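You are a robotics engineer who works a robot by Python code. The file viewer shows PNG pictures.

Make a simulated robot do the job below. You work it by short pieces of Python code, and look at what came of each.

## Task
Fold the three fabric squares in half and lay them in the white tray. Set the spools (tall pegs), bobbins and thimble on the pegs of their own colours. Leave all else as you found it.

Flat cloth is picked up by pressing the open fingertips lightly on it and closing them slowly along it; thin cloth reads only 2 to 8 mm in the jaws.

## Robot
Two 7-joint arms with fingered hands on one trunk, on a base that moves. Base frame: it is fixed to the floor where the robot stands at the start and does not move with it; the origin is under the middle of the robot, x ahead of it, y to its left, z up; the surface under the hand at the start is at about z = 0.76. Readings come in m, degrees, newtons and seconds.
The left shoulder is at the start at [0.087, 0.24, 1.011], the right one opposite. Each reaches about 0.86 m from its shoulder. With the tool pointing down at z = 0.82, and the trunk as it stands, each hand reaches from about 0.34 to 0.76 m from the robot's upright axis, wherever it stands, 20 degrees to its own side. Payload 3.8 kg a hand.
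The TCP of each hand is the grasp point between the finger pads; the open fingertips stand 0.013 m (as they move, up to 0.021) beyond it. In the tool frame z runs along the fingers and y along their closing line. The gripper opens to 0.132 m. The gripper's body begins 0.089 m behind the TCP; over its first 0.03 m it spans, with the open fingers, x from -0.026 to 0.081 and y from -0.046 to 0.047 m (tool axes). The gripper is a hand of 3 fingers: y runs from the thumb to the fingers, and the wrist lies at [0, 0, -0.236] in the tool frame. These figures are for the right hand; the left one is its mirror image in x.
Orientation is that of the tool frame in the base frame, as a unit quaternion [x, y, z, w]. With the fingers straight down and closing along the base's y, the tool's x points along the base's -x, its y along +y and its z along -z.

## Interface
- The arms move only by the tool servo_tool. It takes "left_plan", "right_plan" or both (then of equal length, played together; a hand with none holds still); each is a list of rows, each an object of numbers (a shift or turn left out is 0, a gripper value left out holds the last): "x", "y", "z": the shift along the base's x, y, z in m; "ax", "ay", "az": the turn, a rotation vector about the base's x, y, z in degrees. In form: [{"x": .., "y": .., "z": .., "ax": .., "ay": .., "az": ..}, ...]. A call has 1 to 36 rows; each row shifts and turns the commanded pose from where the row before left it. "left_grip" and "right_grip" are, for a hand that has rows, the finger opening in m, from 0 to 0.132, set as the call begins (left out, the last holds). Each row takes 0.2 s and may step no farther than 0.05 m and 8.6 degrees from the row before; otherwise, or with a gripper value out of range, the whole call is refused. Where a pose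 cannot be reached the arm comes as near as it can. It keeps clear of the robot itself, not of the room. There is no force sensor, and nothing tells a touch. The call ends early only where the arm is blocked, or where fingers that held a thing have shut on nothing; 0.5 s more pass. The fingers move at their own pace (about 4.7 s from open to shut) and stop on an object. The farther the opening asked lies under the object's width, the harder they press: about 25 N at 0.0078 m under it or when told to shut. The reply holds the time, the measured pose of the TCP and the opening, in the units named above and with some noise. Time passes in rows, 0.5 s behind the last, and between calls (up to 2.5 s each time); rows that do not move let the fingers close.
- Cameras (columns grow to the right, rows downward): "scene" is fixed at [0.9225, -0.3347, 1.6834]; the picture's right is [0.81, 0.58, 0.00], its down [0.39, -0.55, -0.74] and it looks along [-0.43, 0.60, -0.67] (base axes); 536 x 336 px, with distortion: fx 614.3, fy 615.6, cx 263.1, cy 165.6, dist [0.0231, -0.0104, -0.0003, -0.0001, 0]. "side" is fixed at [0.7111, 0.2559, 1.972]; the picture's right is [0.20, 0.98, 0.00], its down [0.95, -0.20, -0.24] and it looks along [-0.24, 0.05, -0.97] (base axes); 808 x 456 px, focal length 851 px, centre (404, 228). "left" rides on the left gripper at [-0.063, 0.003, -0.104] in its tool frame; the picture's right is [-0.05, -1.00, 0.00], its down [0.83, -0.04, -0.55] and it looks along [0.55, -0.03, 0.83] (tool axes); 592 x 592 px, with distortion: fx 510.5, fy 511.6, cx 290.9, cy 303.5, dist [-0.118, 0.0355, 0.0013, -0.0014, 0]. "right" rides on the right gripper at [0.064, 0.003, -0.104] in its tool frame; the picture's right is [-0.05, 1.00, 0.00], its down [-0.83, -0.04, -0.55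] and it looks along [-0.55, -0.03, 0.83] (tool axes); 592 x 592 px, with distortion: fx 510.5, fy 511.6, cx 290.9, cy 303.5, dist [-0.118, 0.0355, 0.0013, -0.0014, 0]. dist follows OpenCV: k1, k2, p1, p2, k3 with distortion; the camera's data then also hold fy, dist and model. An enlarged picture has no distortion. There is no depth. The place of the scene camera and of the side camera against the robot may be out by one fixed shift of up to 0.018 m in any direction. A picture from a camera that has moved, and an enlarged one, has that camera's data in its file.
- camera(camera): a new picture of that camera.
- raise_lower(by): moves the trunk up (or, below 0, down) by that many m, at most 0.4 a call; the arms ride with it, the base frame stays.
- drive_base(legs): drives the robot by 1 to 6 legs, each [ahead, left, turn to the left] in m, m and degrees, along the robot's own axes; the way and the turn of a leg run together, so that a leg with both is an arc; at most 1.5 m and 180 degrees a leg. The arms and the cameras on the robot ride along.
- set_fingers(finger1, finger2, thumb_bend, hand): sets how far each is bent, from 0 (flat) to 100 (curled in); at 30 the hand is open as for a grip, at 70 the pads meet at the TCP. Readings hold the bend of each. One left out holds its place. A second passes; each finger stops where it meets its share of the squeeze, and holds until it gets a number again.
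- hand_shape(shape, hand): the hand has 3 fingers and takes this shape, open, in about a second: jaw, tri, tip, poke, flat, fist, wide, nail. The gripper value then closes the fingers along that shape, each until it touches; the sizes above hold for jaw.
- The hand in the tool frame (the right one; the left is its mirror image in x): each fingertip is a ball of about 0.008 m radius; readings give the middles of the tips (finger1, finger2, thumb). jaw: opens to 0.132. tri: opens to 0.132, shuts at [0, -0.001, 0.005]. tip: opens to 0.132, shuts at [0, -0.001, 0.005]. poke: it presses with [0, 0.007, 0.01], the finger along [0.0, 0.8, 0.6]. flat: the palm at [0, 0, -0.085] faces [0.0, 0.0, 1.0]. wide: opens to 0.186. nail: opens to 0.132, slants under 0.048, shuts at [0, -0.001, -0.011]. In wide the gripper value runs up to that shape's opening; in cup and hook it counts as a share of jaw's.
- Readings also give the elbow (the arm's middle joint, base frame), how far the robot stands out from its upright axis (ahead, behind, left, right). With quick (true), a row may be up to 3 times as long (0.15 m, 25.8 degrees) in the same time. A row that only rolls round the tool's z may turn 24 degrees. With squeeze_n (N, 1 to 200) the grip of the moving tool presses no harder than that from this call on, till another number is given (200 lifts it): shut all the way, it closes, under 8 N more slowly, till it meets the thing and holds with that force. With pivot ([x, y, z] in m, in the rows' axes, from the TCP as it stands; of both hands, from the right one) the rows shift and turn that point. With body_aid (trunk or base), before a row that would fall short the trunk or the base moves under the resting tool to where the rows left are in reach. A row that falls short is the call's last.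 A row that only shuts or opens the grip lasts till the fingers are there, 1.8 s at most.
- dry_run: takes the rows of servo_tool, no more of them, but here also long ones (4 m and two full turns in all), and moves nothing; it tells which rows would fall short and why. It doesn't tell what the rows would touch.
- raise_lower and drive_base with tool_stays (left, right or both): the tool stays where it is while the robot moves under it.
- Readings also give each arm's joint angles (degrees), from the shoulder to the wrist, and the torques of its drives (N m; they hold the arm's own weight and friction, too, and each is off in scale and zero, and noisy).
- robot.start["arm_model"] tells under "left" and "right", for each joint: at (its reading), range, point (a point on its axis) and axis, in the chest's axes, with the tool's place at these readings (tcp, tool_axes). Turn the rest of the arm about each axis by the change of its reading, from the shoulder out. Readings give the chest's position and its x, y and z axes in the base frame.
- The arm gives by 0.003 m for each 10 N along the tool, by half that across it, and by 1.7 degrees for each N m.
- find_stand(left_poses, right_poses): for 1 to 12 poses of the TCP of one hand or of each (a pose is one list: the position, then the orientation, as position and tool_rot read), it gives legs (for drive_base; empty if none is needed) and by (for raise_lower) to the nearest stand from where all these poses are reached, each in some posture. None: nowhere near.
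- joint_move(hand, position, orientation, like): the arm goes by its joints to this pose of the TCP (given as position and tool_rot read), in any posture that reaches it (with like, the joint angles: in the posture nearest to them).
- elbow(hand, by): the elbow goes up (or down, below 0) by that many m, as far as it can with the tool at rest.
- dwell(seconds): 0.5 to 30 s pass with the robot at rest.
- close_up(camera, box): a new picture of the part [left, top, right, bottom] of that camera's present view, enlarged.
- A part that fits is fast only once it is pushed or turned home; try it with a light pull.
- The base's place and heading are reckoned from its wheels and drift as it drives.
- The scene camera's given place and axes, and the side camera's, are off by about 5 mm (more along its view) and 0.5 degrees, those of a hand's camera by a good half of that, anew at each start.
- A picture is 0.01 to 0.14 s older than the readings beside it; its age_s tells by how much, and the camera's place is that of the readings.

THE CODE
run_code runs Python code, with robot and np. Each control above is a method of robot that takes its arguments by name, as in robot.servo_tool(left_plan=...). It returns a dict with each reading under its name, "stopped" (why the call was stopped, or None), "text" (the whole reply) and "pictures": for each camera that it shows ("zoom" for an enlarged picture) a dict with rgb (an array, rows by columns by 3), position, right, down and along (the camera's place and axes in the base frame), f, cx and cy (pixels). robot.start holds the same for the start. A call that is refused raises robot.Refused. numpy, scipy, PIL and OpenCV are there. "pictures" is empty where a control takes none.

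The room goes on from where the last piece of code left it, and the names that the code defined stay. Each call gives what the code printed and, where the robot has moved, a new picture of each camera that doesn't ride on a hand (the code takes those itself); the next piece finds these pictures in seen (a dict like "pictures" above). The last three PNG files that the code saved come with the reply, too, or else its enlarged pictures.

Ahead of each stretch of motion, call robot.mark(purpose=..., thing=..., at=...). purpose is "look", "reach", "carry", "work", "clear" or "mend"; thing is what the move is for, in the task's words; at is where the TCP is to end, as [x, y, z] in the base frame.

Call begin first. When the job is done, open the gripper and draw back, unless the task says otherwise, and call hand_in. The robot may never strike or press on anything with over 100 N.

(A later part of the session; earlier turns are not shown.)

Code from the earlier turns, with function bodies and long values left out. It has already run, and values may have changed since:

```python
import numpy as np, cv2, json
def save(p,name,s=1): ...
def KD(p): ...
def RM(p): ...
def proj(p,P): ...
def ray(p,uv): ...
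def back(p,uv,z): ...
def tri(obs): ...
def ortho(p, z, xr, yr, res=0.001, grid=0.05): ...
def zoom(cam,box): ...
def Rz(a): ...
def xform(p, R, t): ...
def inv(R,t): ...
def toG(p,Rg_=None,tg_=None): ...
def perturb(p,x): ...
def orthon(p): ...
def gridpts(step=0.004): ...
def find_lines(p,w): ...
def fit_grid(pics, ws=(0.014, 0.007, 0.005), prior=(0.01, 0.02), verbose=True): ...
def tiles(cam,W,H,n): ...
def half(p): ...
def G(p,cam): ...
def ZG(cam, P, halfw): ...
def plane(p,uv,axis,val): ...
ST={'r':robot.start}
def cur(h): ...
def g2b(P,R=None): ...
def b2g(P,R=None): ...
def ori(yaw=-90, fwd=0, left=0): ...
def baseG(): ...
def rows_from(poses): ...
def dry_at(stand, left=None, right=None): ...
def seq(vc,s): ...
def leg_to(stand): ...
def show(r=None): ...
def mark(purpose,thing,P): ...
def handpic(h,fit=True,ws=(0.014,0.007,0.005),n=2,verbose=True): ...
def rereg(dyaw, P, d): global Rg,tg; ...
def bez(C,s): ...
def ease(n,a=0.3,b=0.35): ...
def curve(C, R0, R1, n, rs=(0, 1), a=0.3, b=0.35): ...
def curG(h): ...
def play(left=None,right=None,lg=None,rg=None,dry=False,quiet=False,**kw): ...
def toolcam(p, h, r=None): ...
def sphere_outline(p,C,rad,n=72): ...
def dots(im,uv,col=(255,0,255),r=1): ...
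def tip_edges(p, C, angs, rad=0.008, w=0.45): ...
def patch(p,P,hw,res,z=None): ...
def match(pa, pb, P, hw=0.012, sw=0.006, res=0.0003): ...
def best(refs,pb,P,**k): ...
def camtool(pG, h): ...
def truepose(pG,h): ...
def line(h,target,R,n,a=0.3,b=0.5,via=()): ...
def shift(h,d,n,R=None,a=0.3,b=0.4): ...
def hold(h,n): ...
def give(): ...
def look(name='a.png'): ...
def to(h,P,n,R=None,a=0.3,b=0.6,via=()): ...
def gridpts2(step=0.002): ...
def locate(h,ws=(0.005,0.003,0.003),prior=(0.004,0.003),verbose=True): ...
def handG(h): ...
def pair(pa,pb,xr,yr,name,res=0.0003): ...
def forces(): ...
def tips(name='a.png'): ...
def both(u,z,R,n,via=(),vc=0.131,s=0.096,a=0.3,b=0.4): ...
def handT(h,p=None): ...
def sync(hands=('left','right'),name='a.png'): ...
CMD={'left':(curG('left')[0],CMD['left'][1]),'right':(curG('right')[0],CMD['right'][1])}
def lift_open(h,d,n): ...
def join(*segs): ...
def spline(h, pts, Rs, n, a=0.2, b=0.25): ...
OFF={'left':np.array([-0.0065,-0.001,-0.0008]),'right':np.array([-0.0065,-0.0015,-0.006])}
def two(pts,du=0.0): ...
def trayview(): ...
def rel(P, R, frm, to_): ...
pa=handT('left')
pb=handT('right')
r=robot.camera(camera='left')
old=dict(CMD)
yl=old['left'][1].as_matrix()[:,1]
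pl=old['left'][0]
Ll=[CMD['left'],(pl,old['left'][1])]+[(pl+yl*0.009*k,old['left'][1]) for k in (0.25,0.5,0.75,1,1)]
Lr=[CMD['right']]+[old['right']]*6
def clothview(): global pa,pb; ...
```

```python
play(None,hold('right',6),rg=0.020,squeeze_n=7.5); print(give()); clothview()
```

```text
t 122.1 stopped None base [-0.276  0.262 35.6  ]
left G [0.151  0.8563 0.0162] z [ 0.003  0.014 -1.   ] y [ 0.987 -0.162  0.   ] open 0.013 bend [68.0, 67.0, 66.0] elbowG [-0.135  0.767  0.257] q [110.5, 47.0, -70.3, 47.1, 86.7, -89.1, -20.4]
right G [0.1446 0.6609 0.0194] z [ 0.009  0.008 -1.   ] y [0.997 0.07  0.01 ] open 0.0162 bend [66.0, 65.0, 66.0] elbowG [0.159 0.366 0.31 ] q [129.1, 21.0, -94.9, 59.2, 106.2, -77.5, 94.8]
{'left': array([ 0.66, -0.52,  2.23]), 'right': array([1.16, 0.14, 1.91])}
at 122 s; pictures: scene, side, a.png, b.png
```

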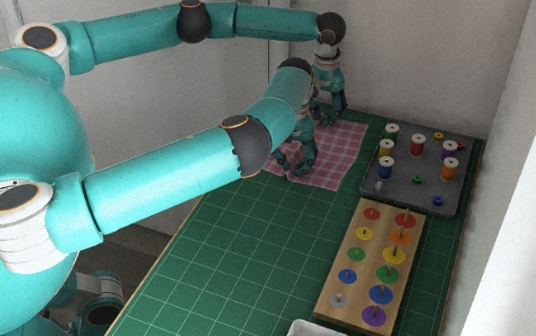

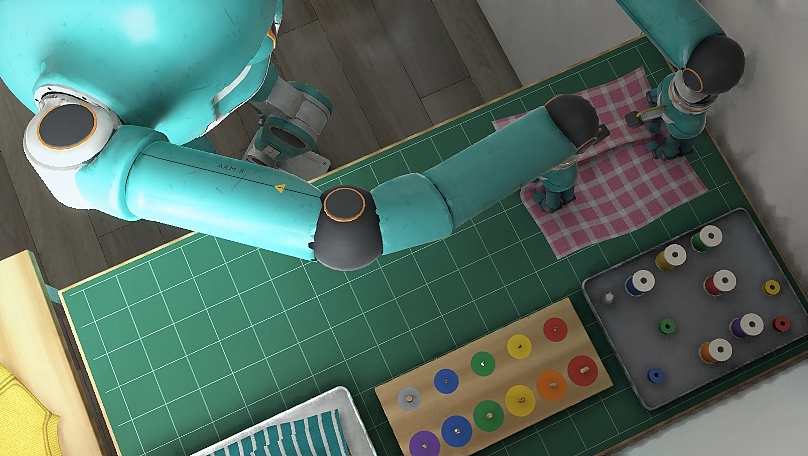

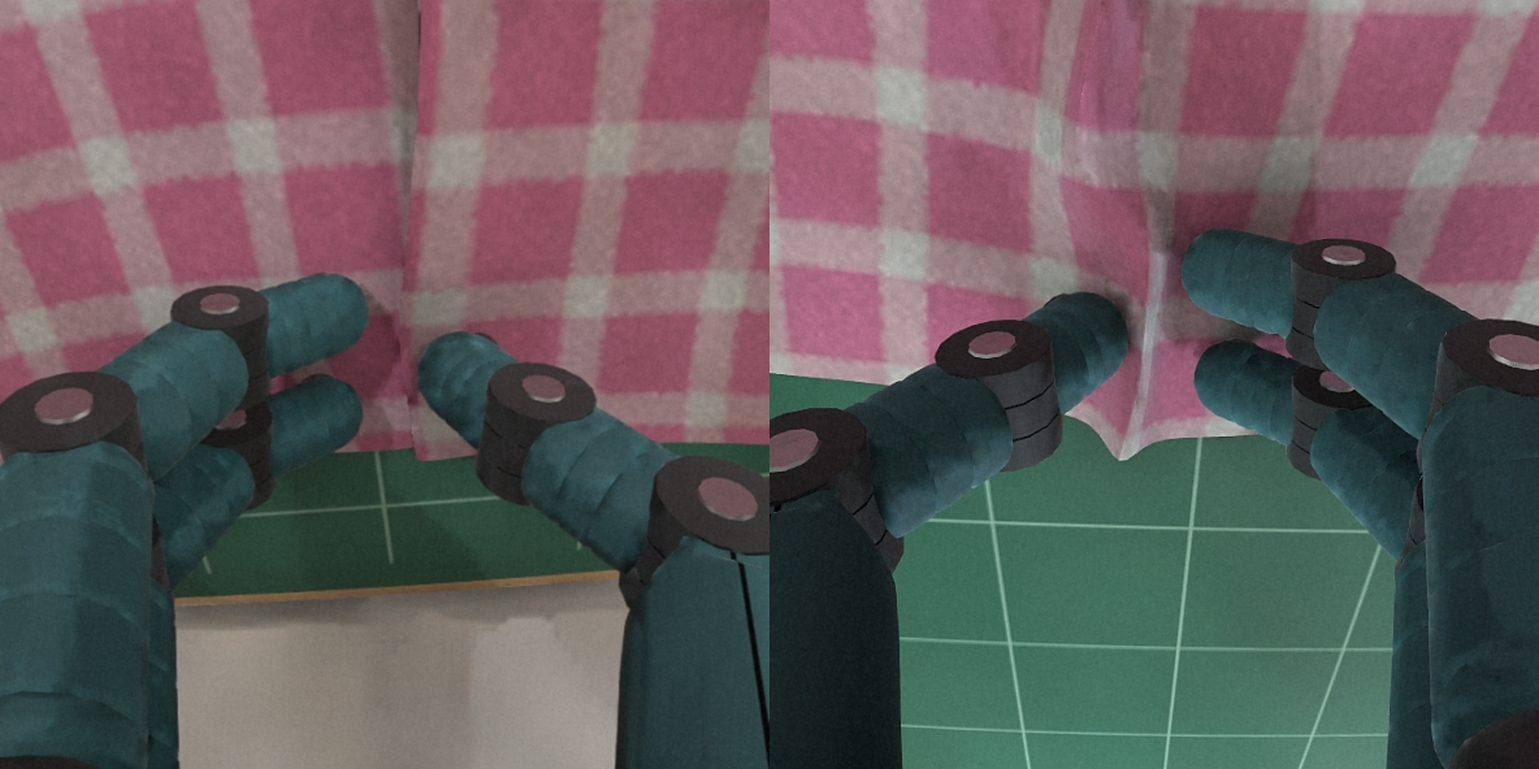

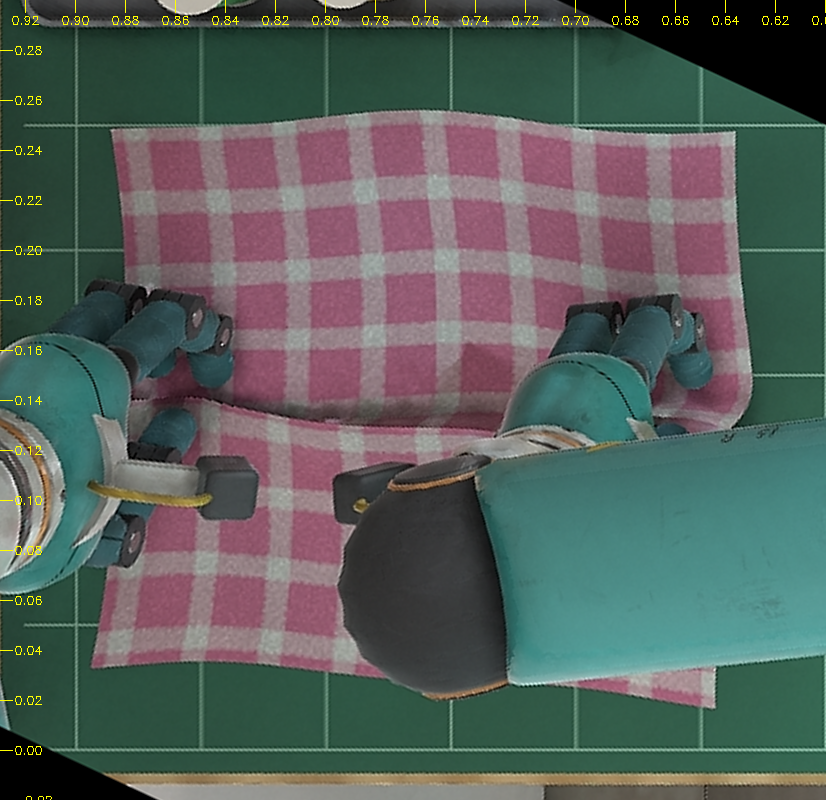

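```python
p,R=CMD['right']
play(None,[CMD['right']]+[(p+[0,0,dz],R) for dz in (0.0003,0.0007,0.0011,0.0015,0.0015,0.0015)],rg=0.002,squeeze_n=8); print(give())
tips()
```

```text
t 124.4 stopped None base [-0.276  0.262 35.6  ]
left G [0.151  0.8563 0.0163] z [ 0.002  0.011 -1.   ] y [ 0.987 -0.162  0.   ] open 0.013 bend [68.0, 67.0, 66.0] elbowG [-0.135  0.767  0.257] q [110.5, 47.0, -70.3, 47.1, 86.7, -89.1, -20.4]
right G [0.1441 0.6604 0.0191] z [ 0.005  0.007 -1.   ] y [0.998 0.067 0.005] open 0.0074 bend [70.0, 70.0, 71.0] elbowG [0.16  0.365 0.31 ] q [129.0, 21.1, -94.8, 59.3, 106.3, -77.5, 94.8]
{'left': array([ 0.66, -0.52,  2.33]), 'right': array([ 0.64, -0.36,  0.11])}
at 124 s; pictures: scene, side, a.png
```

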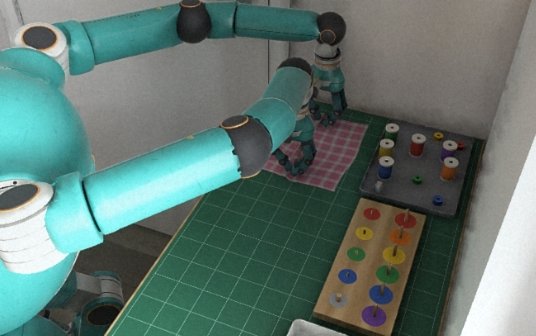

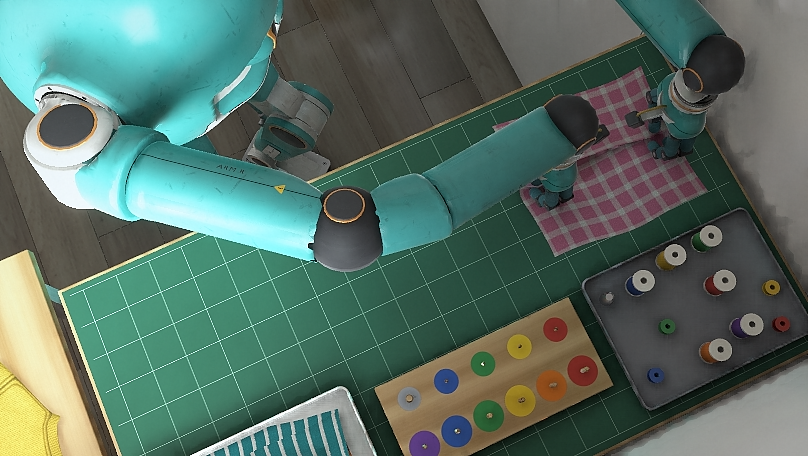

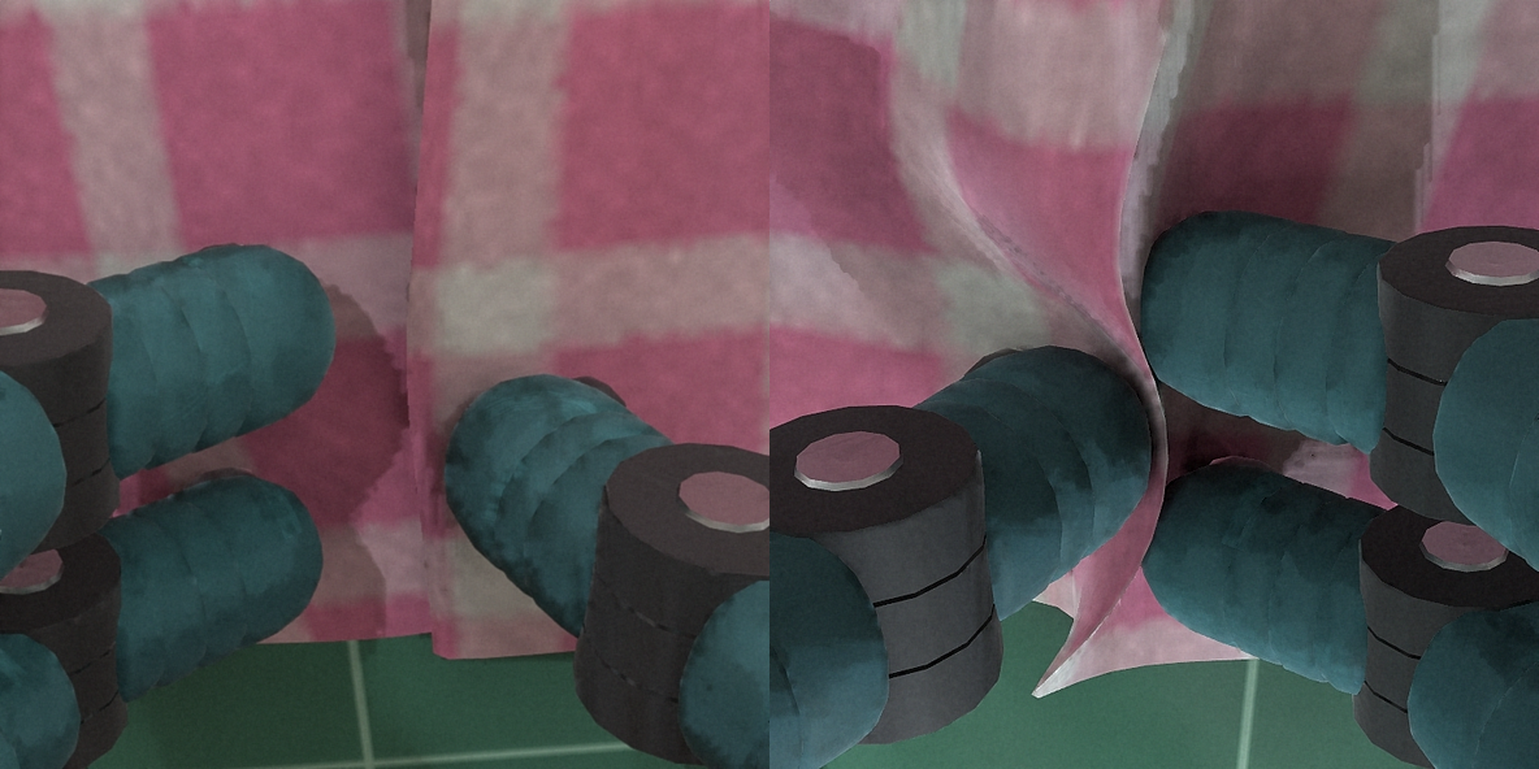

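```python
mark('mend','pink fabric square',[0.134,0.857,0.018])
pl,Rl=CMD['left']; pr,Rr_=CMD['right']
e=ease(8,0.2,0.3)
Ll=[(pl-yl*0.010*k+[0,0,0.0003*k],Rl) for k in e]; Ll+= [(Ll[-1][0]+[0,0,dz],Rl) for dz in (0.002,0.005,0.006)]
e=ease(11,0.6,0.3)
Lr=[(pr+np.array([0,0.004*k*k,0.042*k]),Rr_) for k in e]
play(Ll,Lr,lg=0.056); print(give()); clothview()
save(ZG('scene',[0.14,0.76,0.01],0.2),'c.png',2.2)
```

```text
t 127.7 stopped None base [-0.276  0.262 35.6  ]
left G [0.1408 0.8586 0.0204] z [-0.002  0.013 -1.   ] y [ 0.987 -0.162 -0.004] open 0.0562 bend [53.0, 53.0, 53.0] elbowG [-0.147  0.776  0.259] q [110.0, 49.6, -69.7, 51.0, 86.8, -89.8, -19.0]
right G [0.1441 0.6656 0.0606] z [ 0.005  0.007 -1.   ] y [0.998 0.07  0.005] open 0.0011 bend [71.0, 70.0, 72.0] elbowG [0.155 0.366 0.328] q [132.0, 21.3, -92.2, 57.4, 107.6, -81.9, 93.7]
{'left': array([0.3 , 0.27, 0.11]), 'right': array([ 0.66,  0.85, -0.39])}
at 128 s; pictures: scene, side, a.png, b.png, c.png
```

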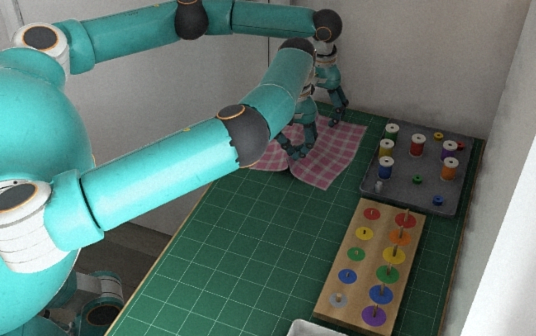

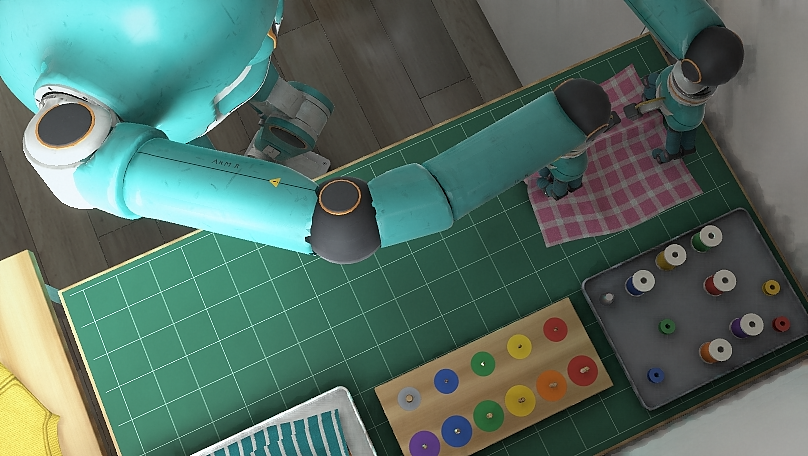

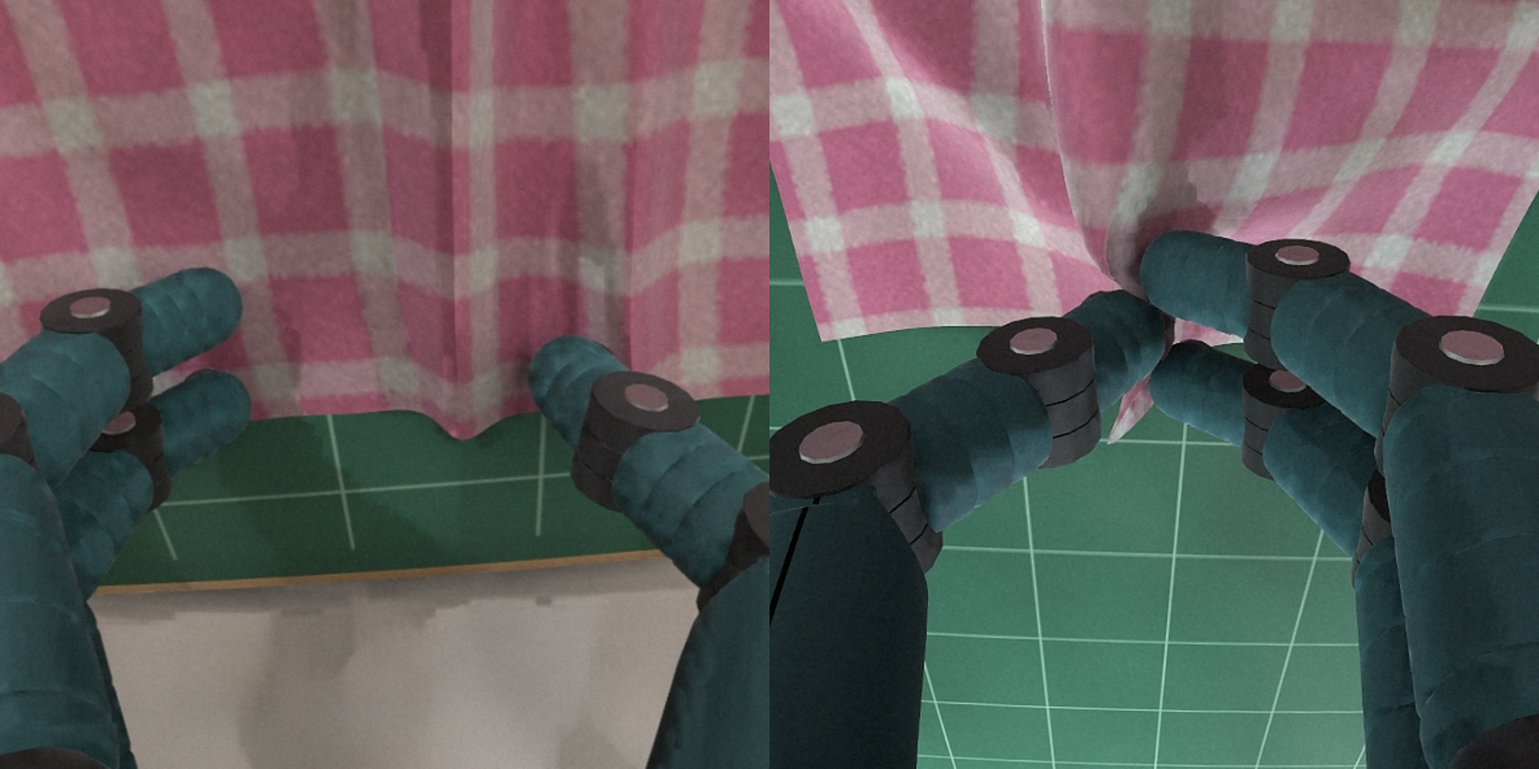

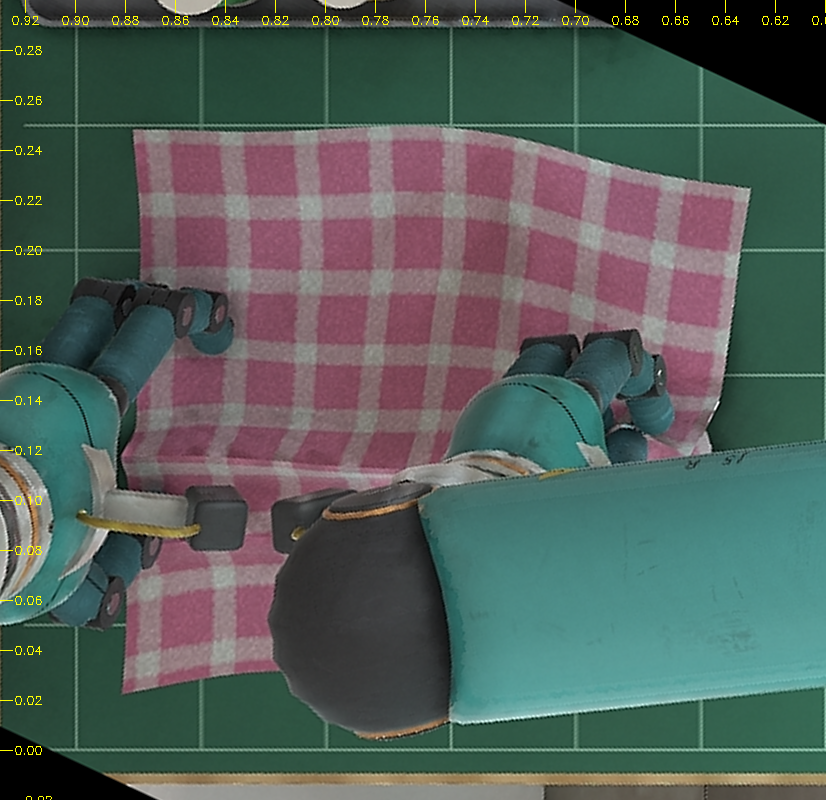

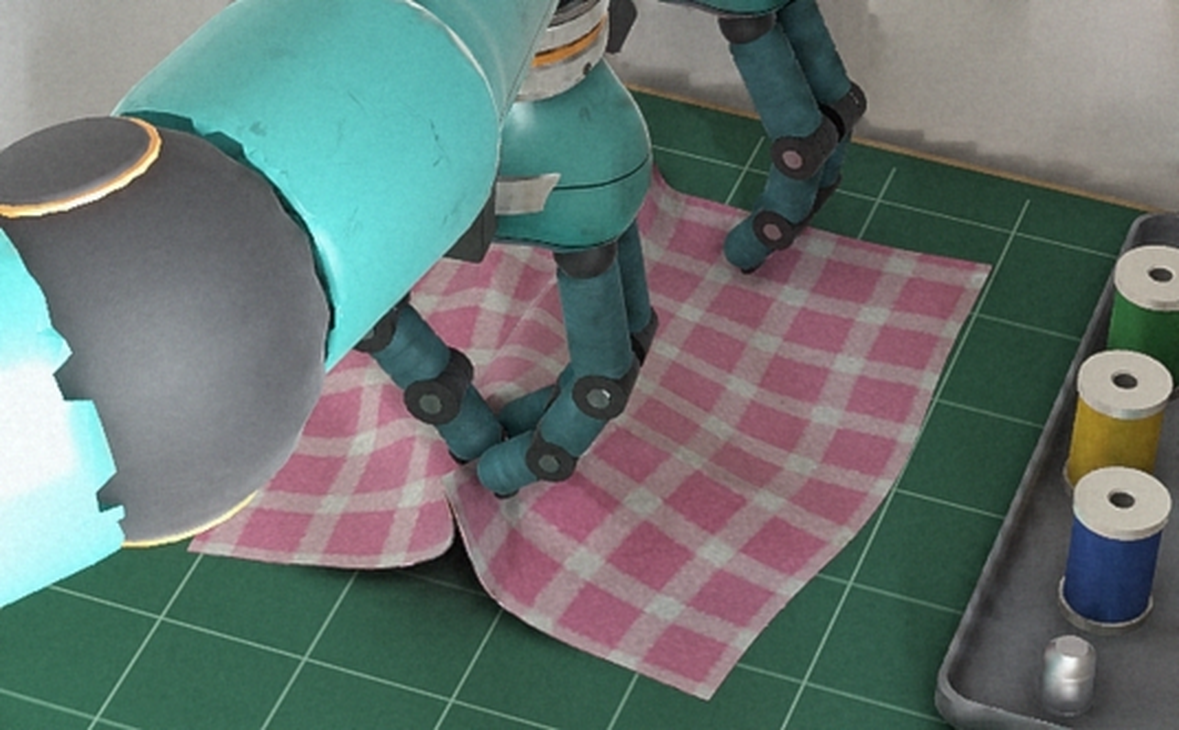

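```python
zs=ZG('side',[0.12,0.84,0.01],0.09); save(zs,'a.png',1.6)
zl=handT('left',zoom('left',[150,30,510,390])); save(zl,'b.png',1.6)
print(zs['rgb'].shape,zl['rgb'].shape)
```

```text
(456, 808, 3) (592, 592, 3)
at 128 s; pictures: a.png, b.png
```

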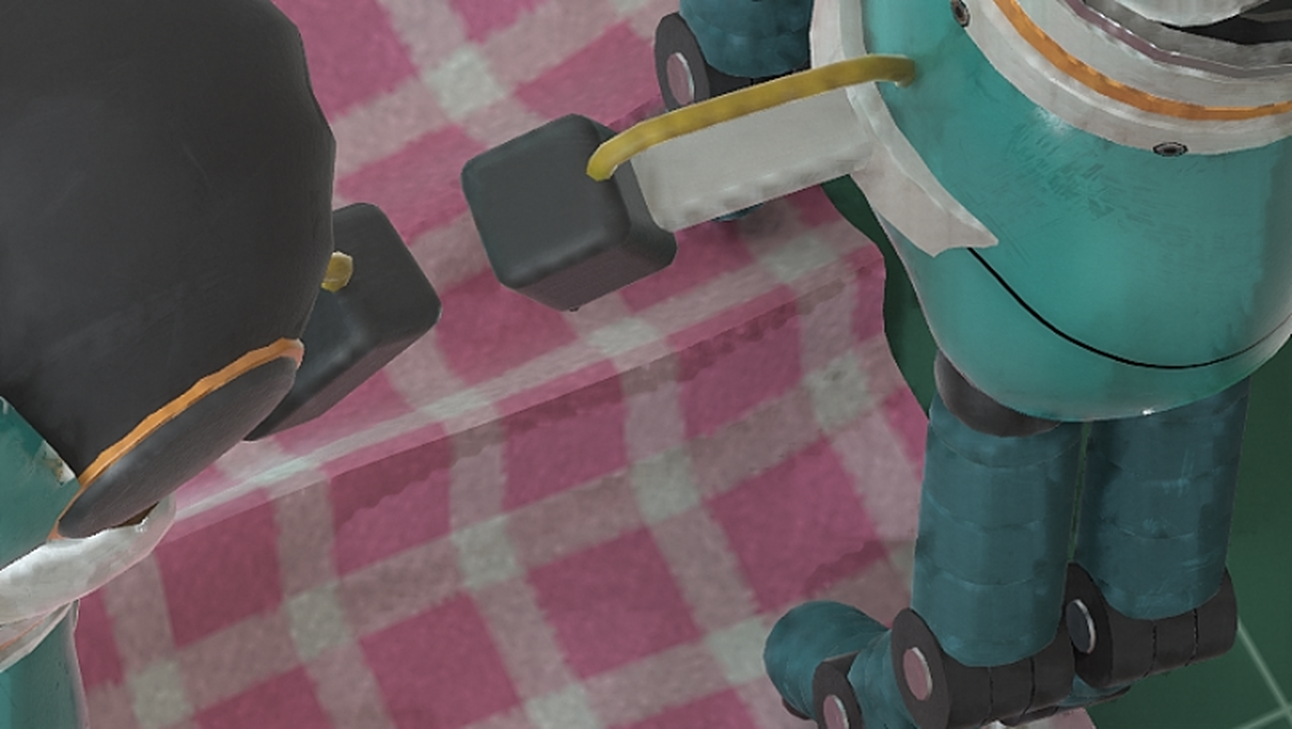

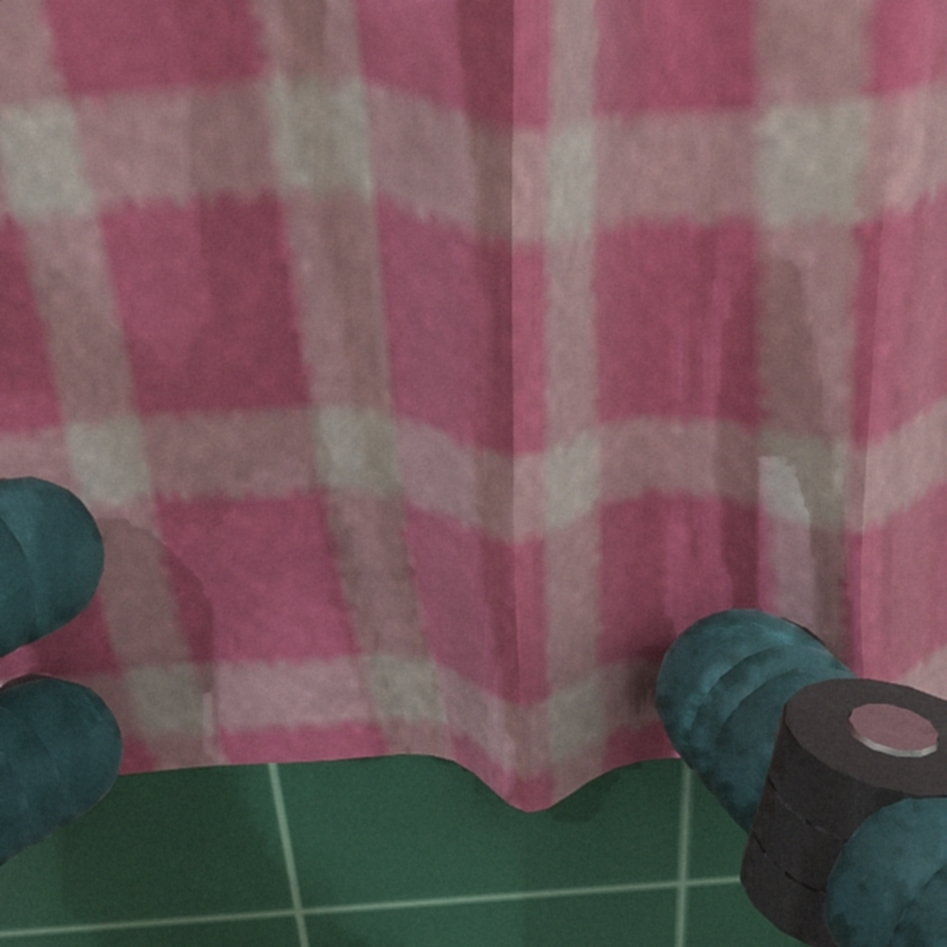

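```python
for nm,a,b in [('crest edge',(882,255),(528,812)),('crest at stripe1',(828,283),(518,740)),('crest stripe2',(645,360),(514,498)),('crest stripe3',(465,425),(513,182)),('x 0.11 s2',(622,330),(572,470)),('x 0.14 s1',(843,385),(400,690)),('x 0.14 s2',(662,472),(357,450)),('x 0.14 s3',(485,548),(320,135)),('x 0.17 s2',(735,648),(105,460))]:
    X,e=tri([(zs,np.array(a)/1.6),(zl,np.array(b)/1.6)]); print(nm,X.round(4),np.round(e,4))
print(curG('left')[0]+OFF['left'])
```

```text
crest edge [0.1203 0.875  0.0158] [0.0003 0.0003]
crest at stripe1 [0.1205 0.867  0.0136] [0. 0.]
crest stripe2 [0.1198 0.8385 0.0137] [0.0002 0.0002]
crest stripe3 [0.1187 0.8097 0.0174] [0.0002 0.0002]
x 0.11 s2 [0.1133 0.8396 0.0078] [0.0004 0.0004]
x 0.14 s1 [0.1327 0.8656 0.004 ] [0.0002 0.0002]
x 0.14 s2 [0.1342 0.8346 0.0084] [0.0001 0.0001]
x 0.14 s3 [0.1341 0.8059 0.0109] [0.0001 0.0001]
x 0.17 s2 [0.16   0.8344 0.0027] [0.0006 0.0006]
[0.1333 0.8574 0.0184]
at 128 s; pictures: none, as the robot has not moved
```

```python
mark('work','pink fabric square',[0.115,0.852,0.012])
Rl=CMD['left'][1]
play(line('left',[0.1333,0.8495,0.0120],Rl,3,via=[[0.1333,0.8505,0.018]]),None,quiet=True); print(give())
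pl=CMD['left'][0]
play([(pl-yl*0.011*k,Rl) for k in (0,0.25,0.5,0.75,1,1)],None,lg=0.036,squeeze_n=7.5); print(give()); clothview()
```

```text
{'left': array([0.66, 0.62, 1.91]), 'right': array([ 0.66,  0.85, -0.59])}
t 130.0 stopped None base [-0.276  0.262 35.6  ]
left G [0.131  0.8514 0.0152] z [ 0.002  0.011 -1.   ] y [ 0.987 -0.162  0.   ] open 0.0312 bend [62.0, 61.0, 62.0] elbowG [-0.162  0.785  0.256] q [108.3, 52.3, -69.1, 57.2, 86.8, -89.3, -15.9]
right G [0.1443 0.6654 0.0603] z [ 0.005  0.007 -1.   ] y [0.998 0.07  0.005] open 0.0011 bend [71.0, 70.0, 72.0] elbowG [0.155 0.366 0.328] q [131.9, 21.3, -92.2, 57.4, 107.6, -81.9, 93.7]
{'left': array([ 1.11, -0.96,  1.2 ]), 'right': array([ 0.81,  0.62, -0.69])}
at 131 s; pictures: scene, side, a.png, b.png
```

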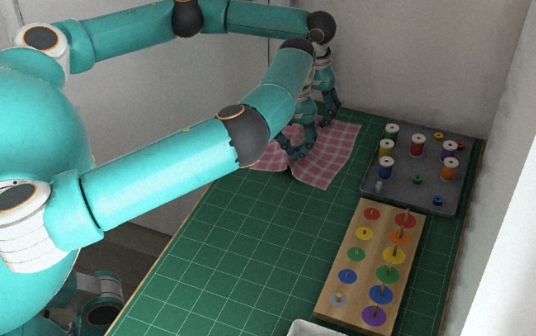

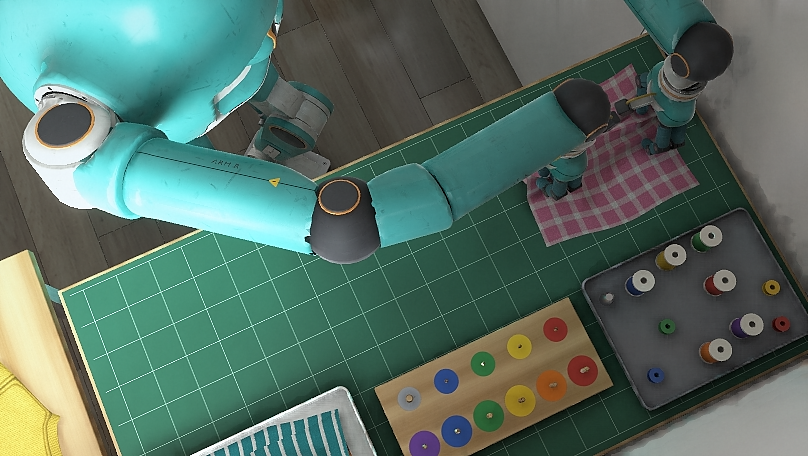

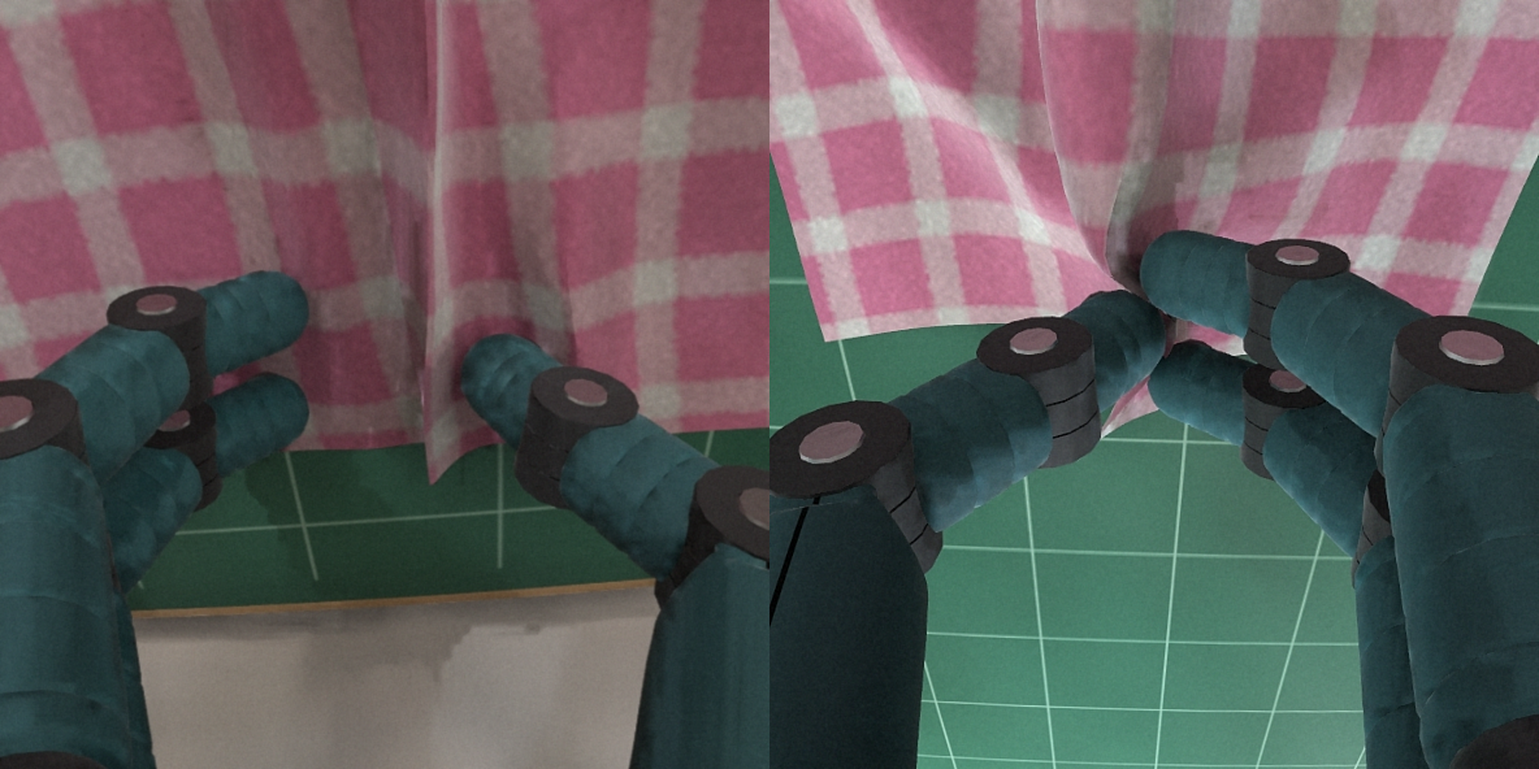

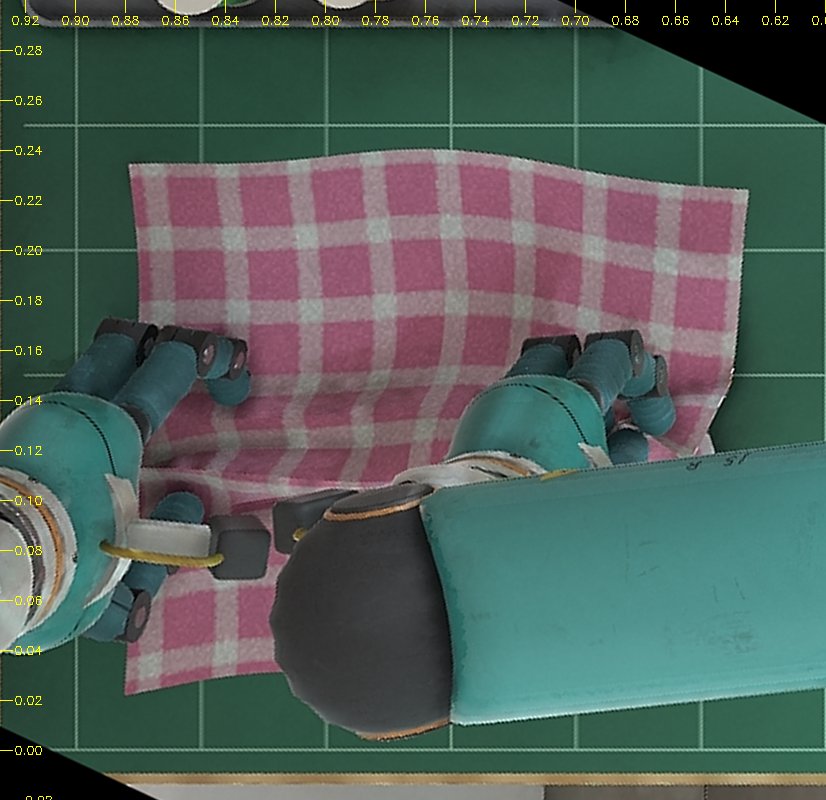

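```python
pl=CMD['left'][0]
play([(pl-yl*0.007*k-[0,0,0.0004*min(1,4*k)],Rl) for k in (0,0.35,0.7,1,1)],None,lg=0.019,squeeze_n=7.5); print(give()); clothview()
save(zoom('left',[180,110,460,390]),'c.png',1.5)
```

```text
t 132.3 stopped None base [-0.276  0.262 35.6  ]
left G [0.124  0.8529 0.0145] z [ 0.004  0.008 -1.   ] y [ 0.988 -0.155  0.003] open 0.0203 bend [67.0, 64.0, 66.0] elbowG [-0.17   0.79   0.255] q [107.6, 53.8, -68.8, 59.3, 86.9, -89.2, -15.1]
right G [0.1442 0.6654 0.0603] z [ 0.005  0.007 -1.   ] y [0.998 0.07  0.005] open 0.0011 bend [71.0, 70.0, 72.0] elbowG [0.155 0.366 0.328] q [131.9, 21.3, -92.2, 57.4, 107.6, -81.9, 93.7]
{'left': array([ 0.97, -0.61,  0.88]), 'right': array([ 0.72,  0.64, -0.69])}
at 132 s; pictures: scene, side, a.png, b.png, c.png
```

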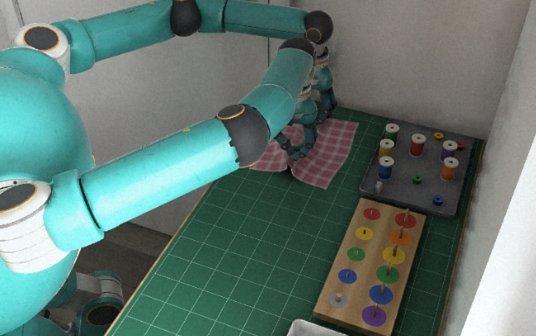

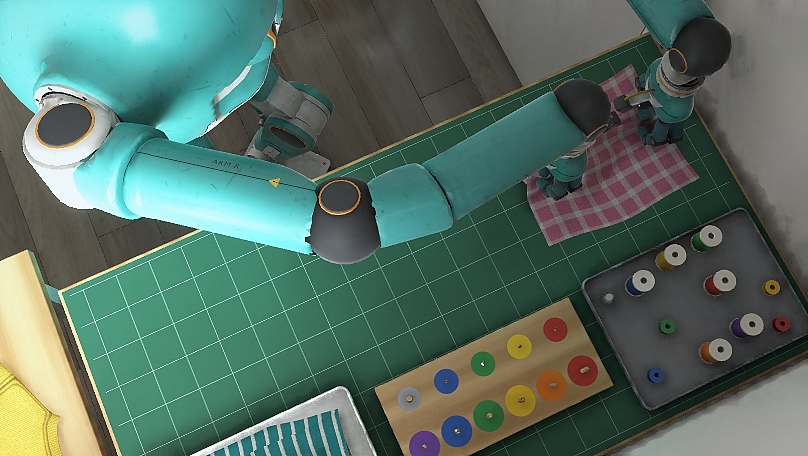

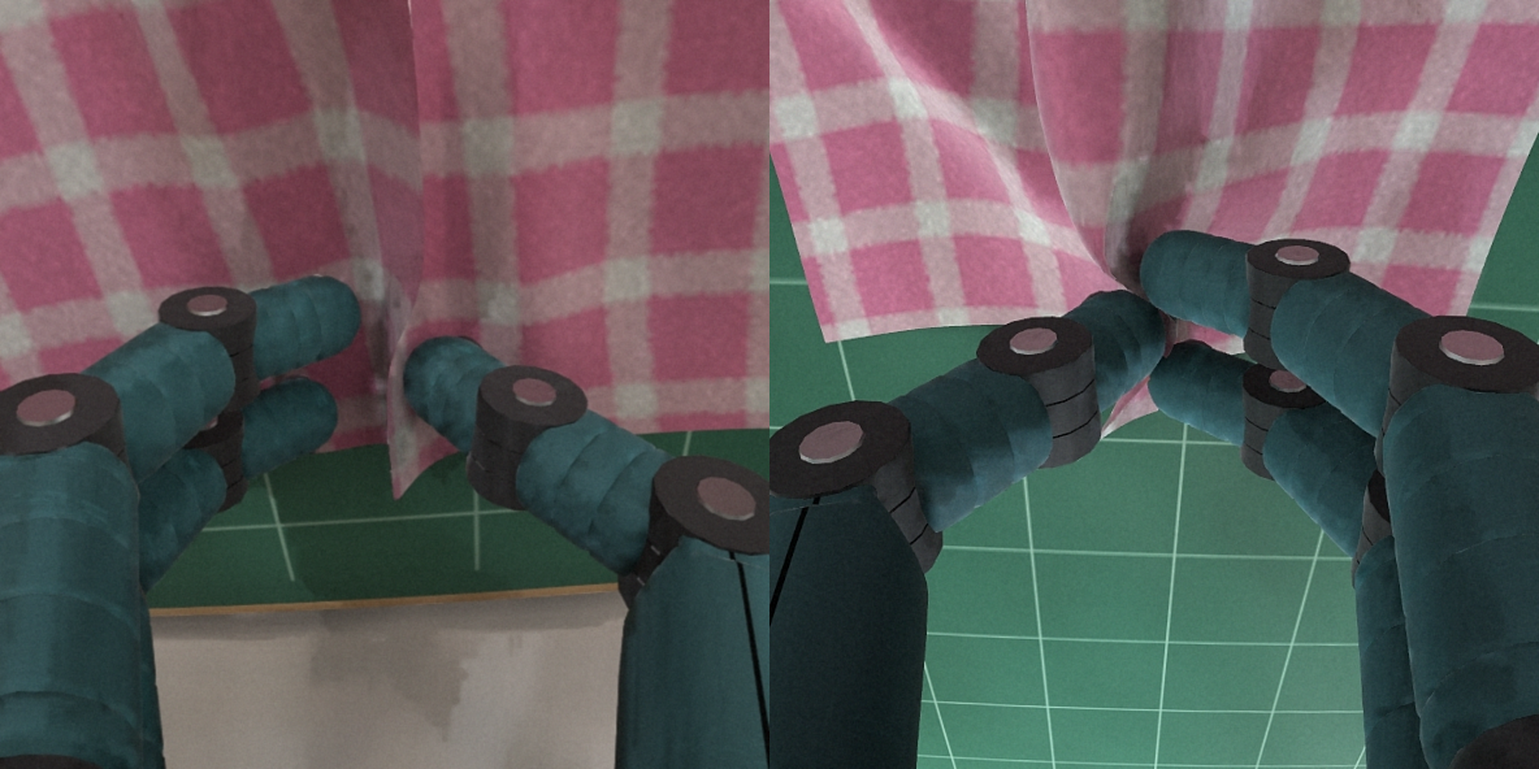

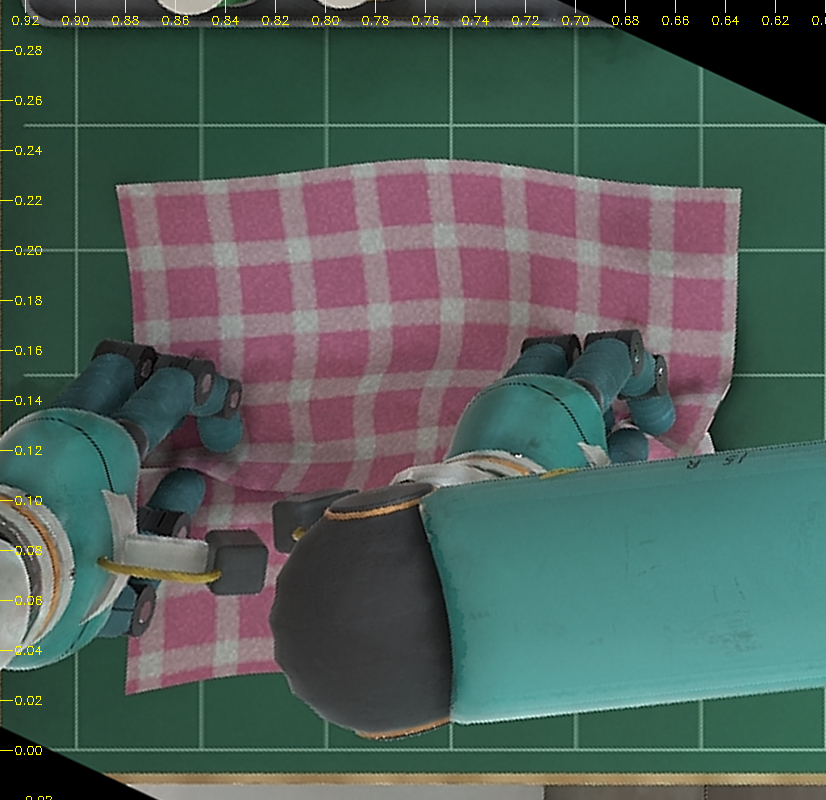

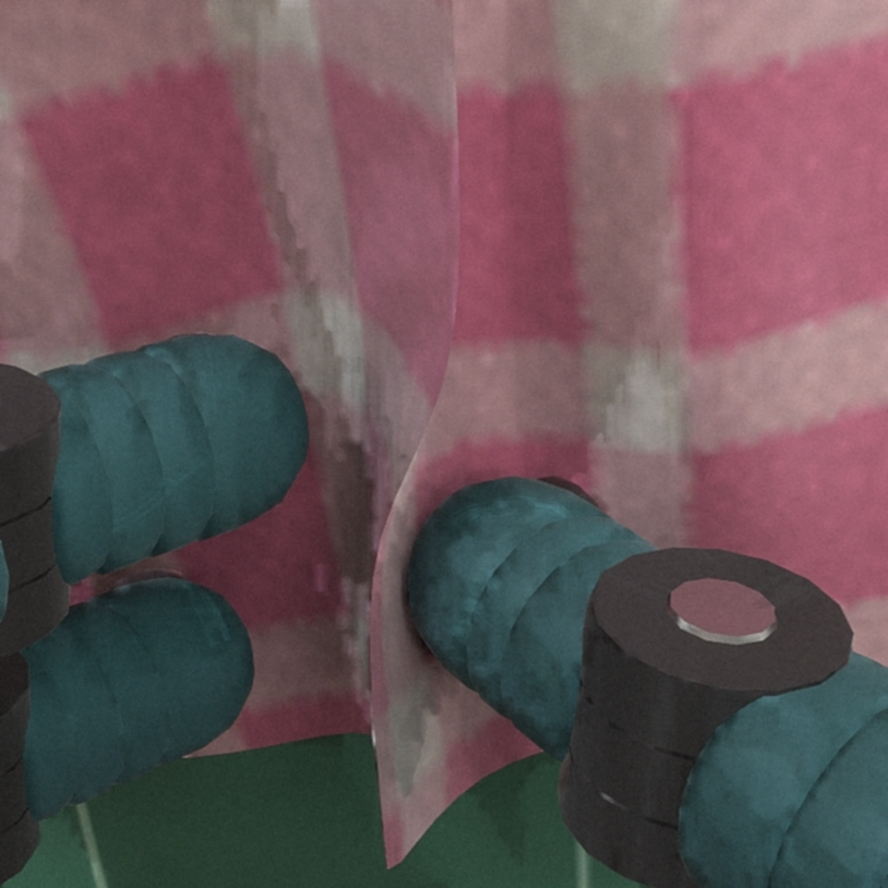

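```python
pl=CMD['left'][0]
L=[(pl,Rl),(pl+[0,0,0.0035]+yl*0.002,Rl)]+[(pl+[0,0,0.0038]+yl*d,Rl) for d in (0.005,0.008,0.011,0.014)]+[(pl+[0,0,0.002]+yl*0.016,Rl),(pl-[0,0,0.0005]+yl*0.016,Rl)]
play(L,None,lg=0.053,quiet=True); print(give(),ST['r']['left_opening'],ST['r']['stopped'])
pa=handT('left'); save(pa,'c.png',1.3)
pl=CMD['left'][0]
play([(pl-yl*0.016*k,Rl) for k in (0,0.17,0.34,0.51,0.68,0.85,1,1)],None,lg=0.022,squeeze_n=7.5); print(give()); clothview()
```

```text
{'left': array([ 0.35, -0.32,  2.81]), 'right': array([ 0.5 ,  0.58, -0.59])} 0.0532 None
t 136.3 stopped None base [-0.276  0.262 35.6  ]
left G [0.1256 0.8527 0.015 ] z [ 0.005  0.011 -1.   ] y [ 0.988 -0.156  0.003] open 0.0202 bend [68.0, 66.0, 64.0] elbowG [-0.168  0.789  0.254] q [107.4, 53.4, -68.2, 59.0, 86.5, -89.4, -15.1]
right G [0.1443 0.6654 0.0604] z [ 0.005  0.007 -1.   ] y [0.998 0.07  0.005] open 0.0011 bend [71.0, 70.0, 72.0] elbowG [0.155 0.366 0.328] q [131.9, 21.3, -92.2, 57.4, 107.6, -81.9, 93.7]
{'left': array([ 2.58, -0.76,  1.88]), 'right': array([ 0.81,  0.62, -0.59])}
at 137 s; pictures: scene, side, c.png, a.png, b.png
```

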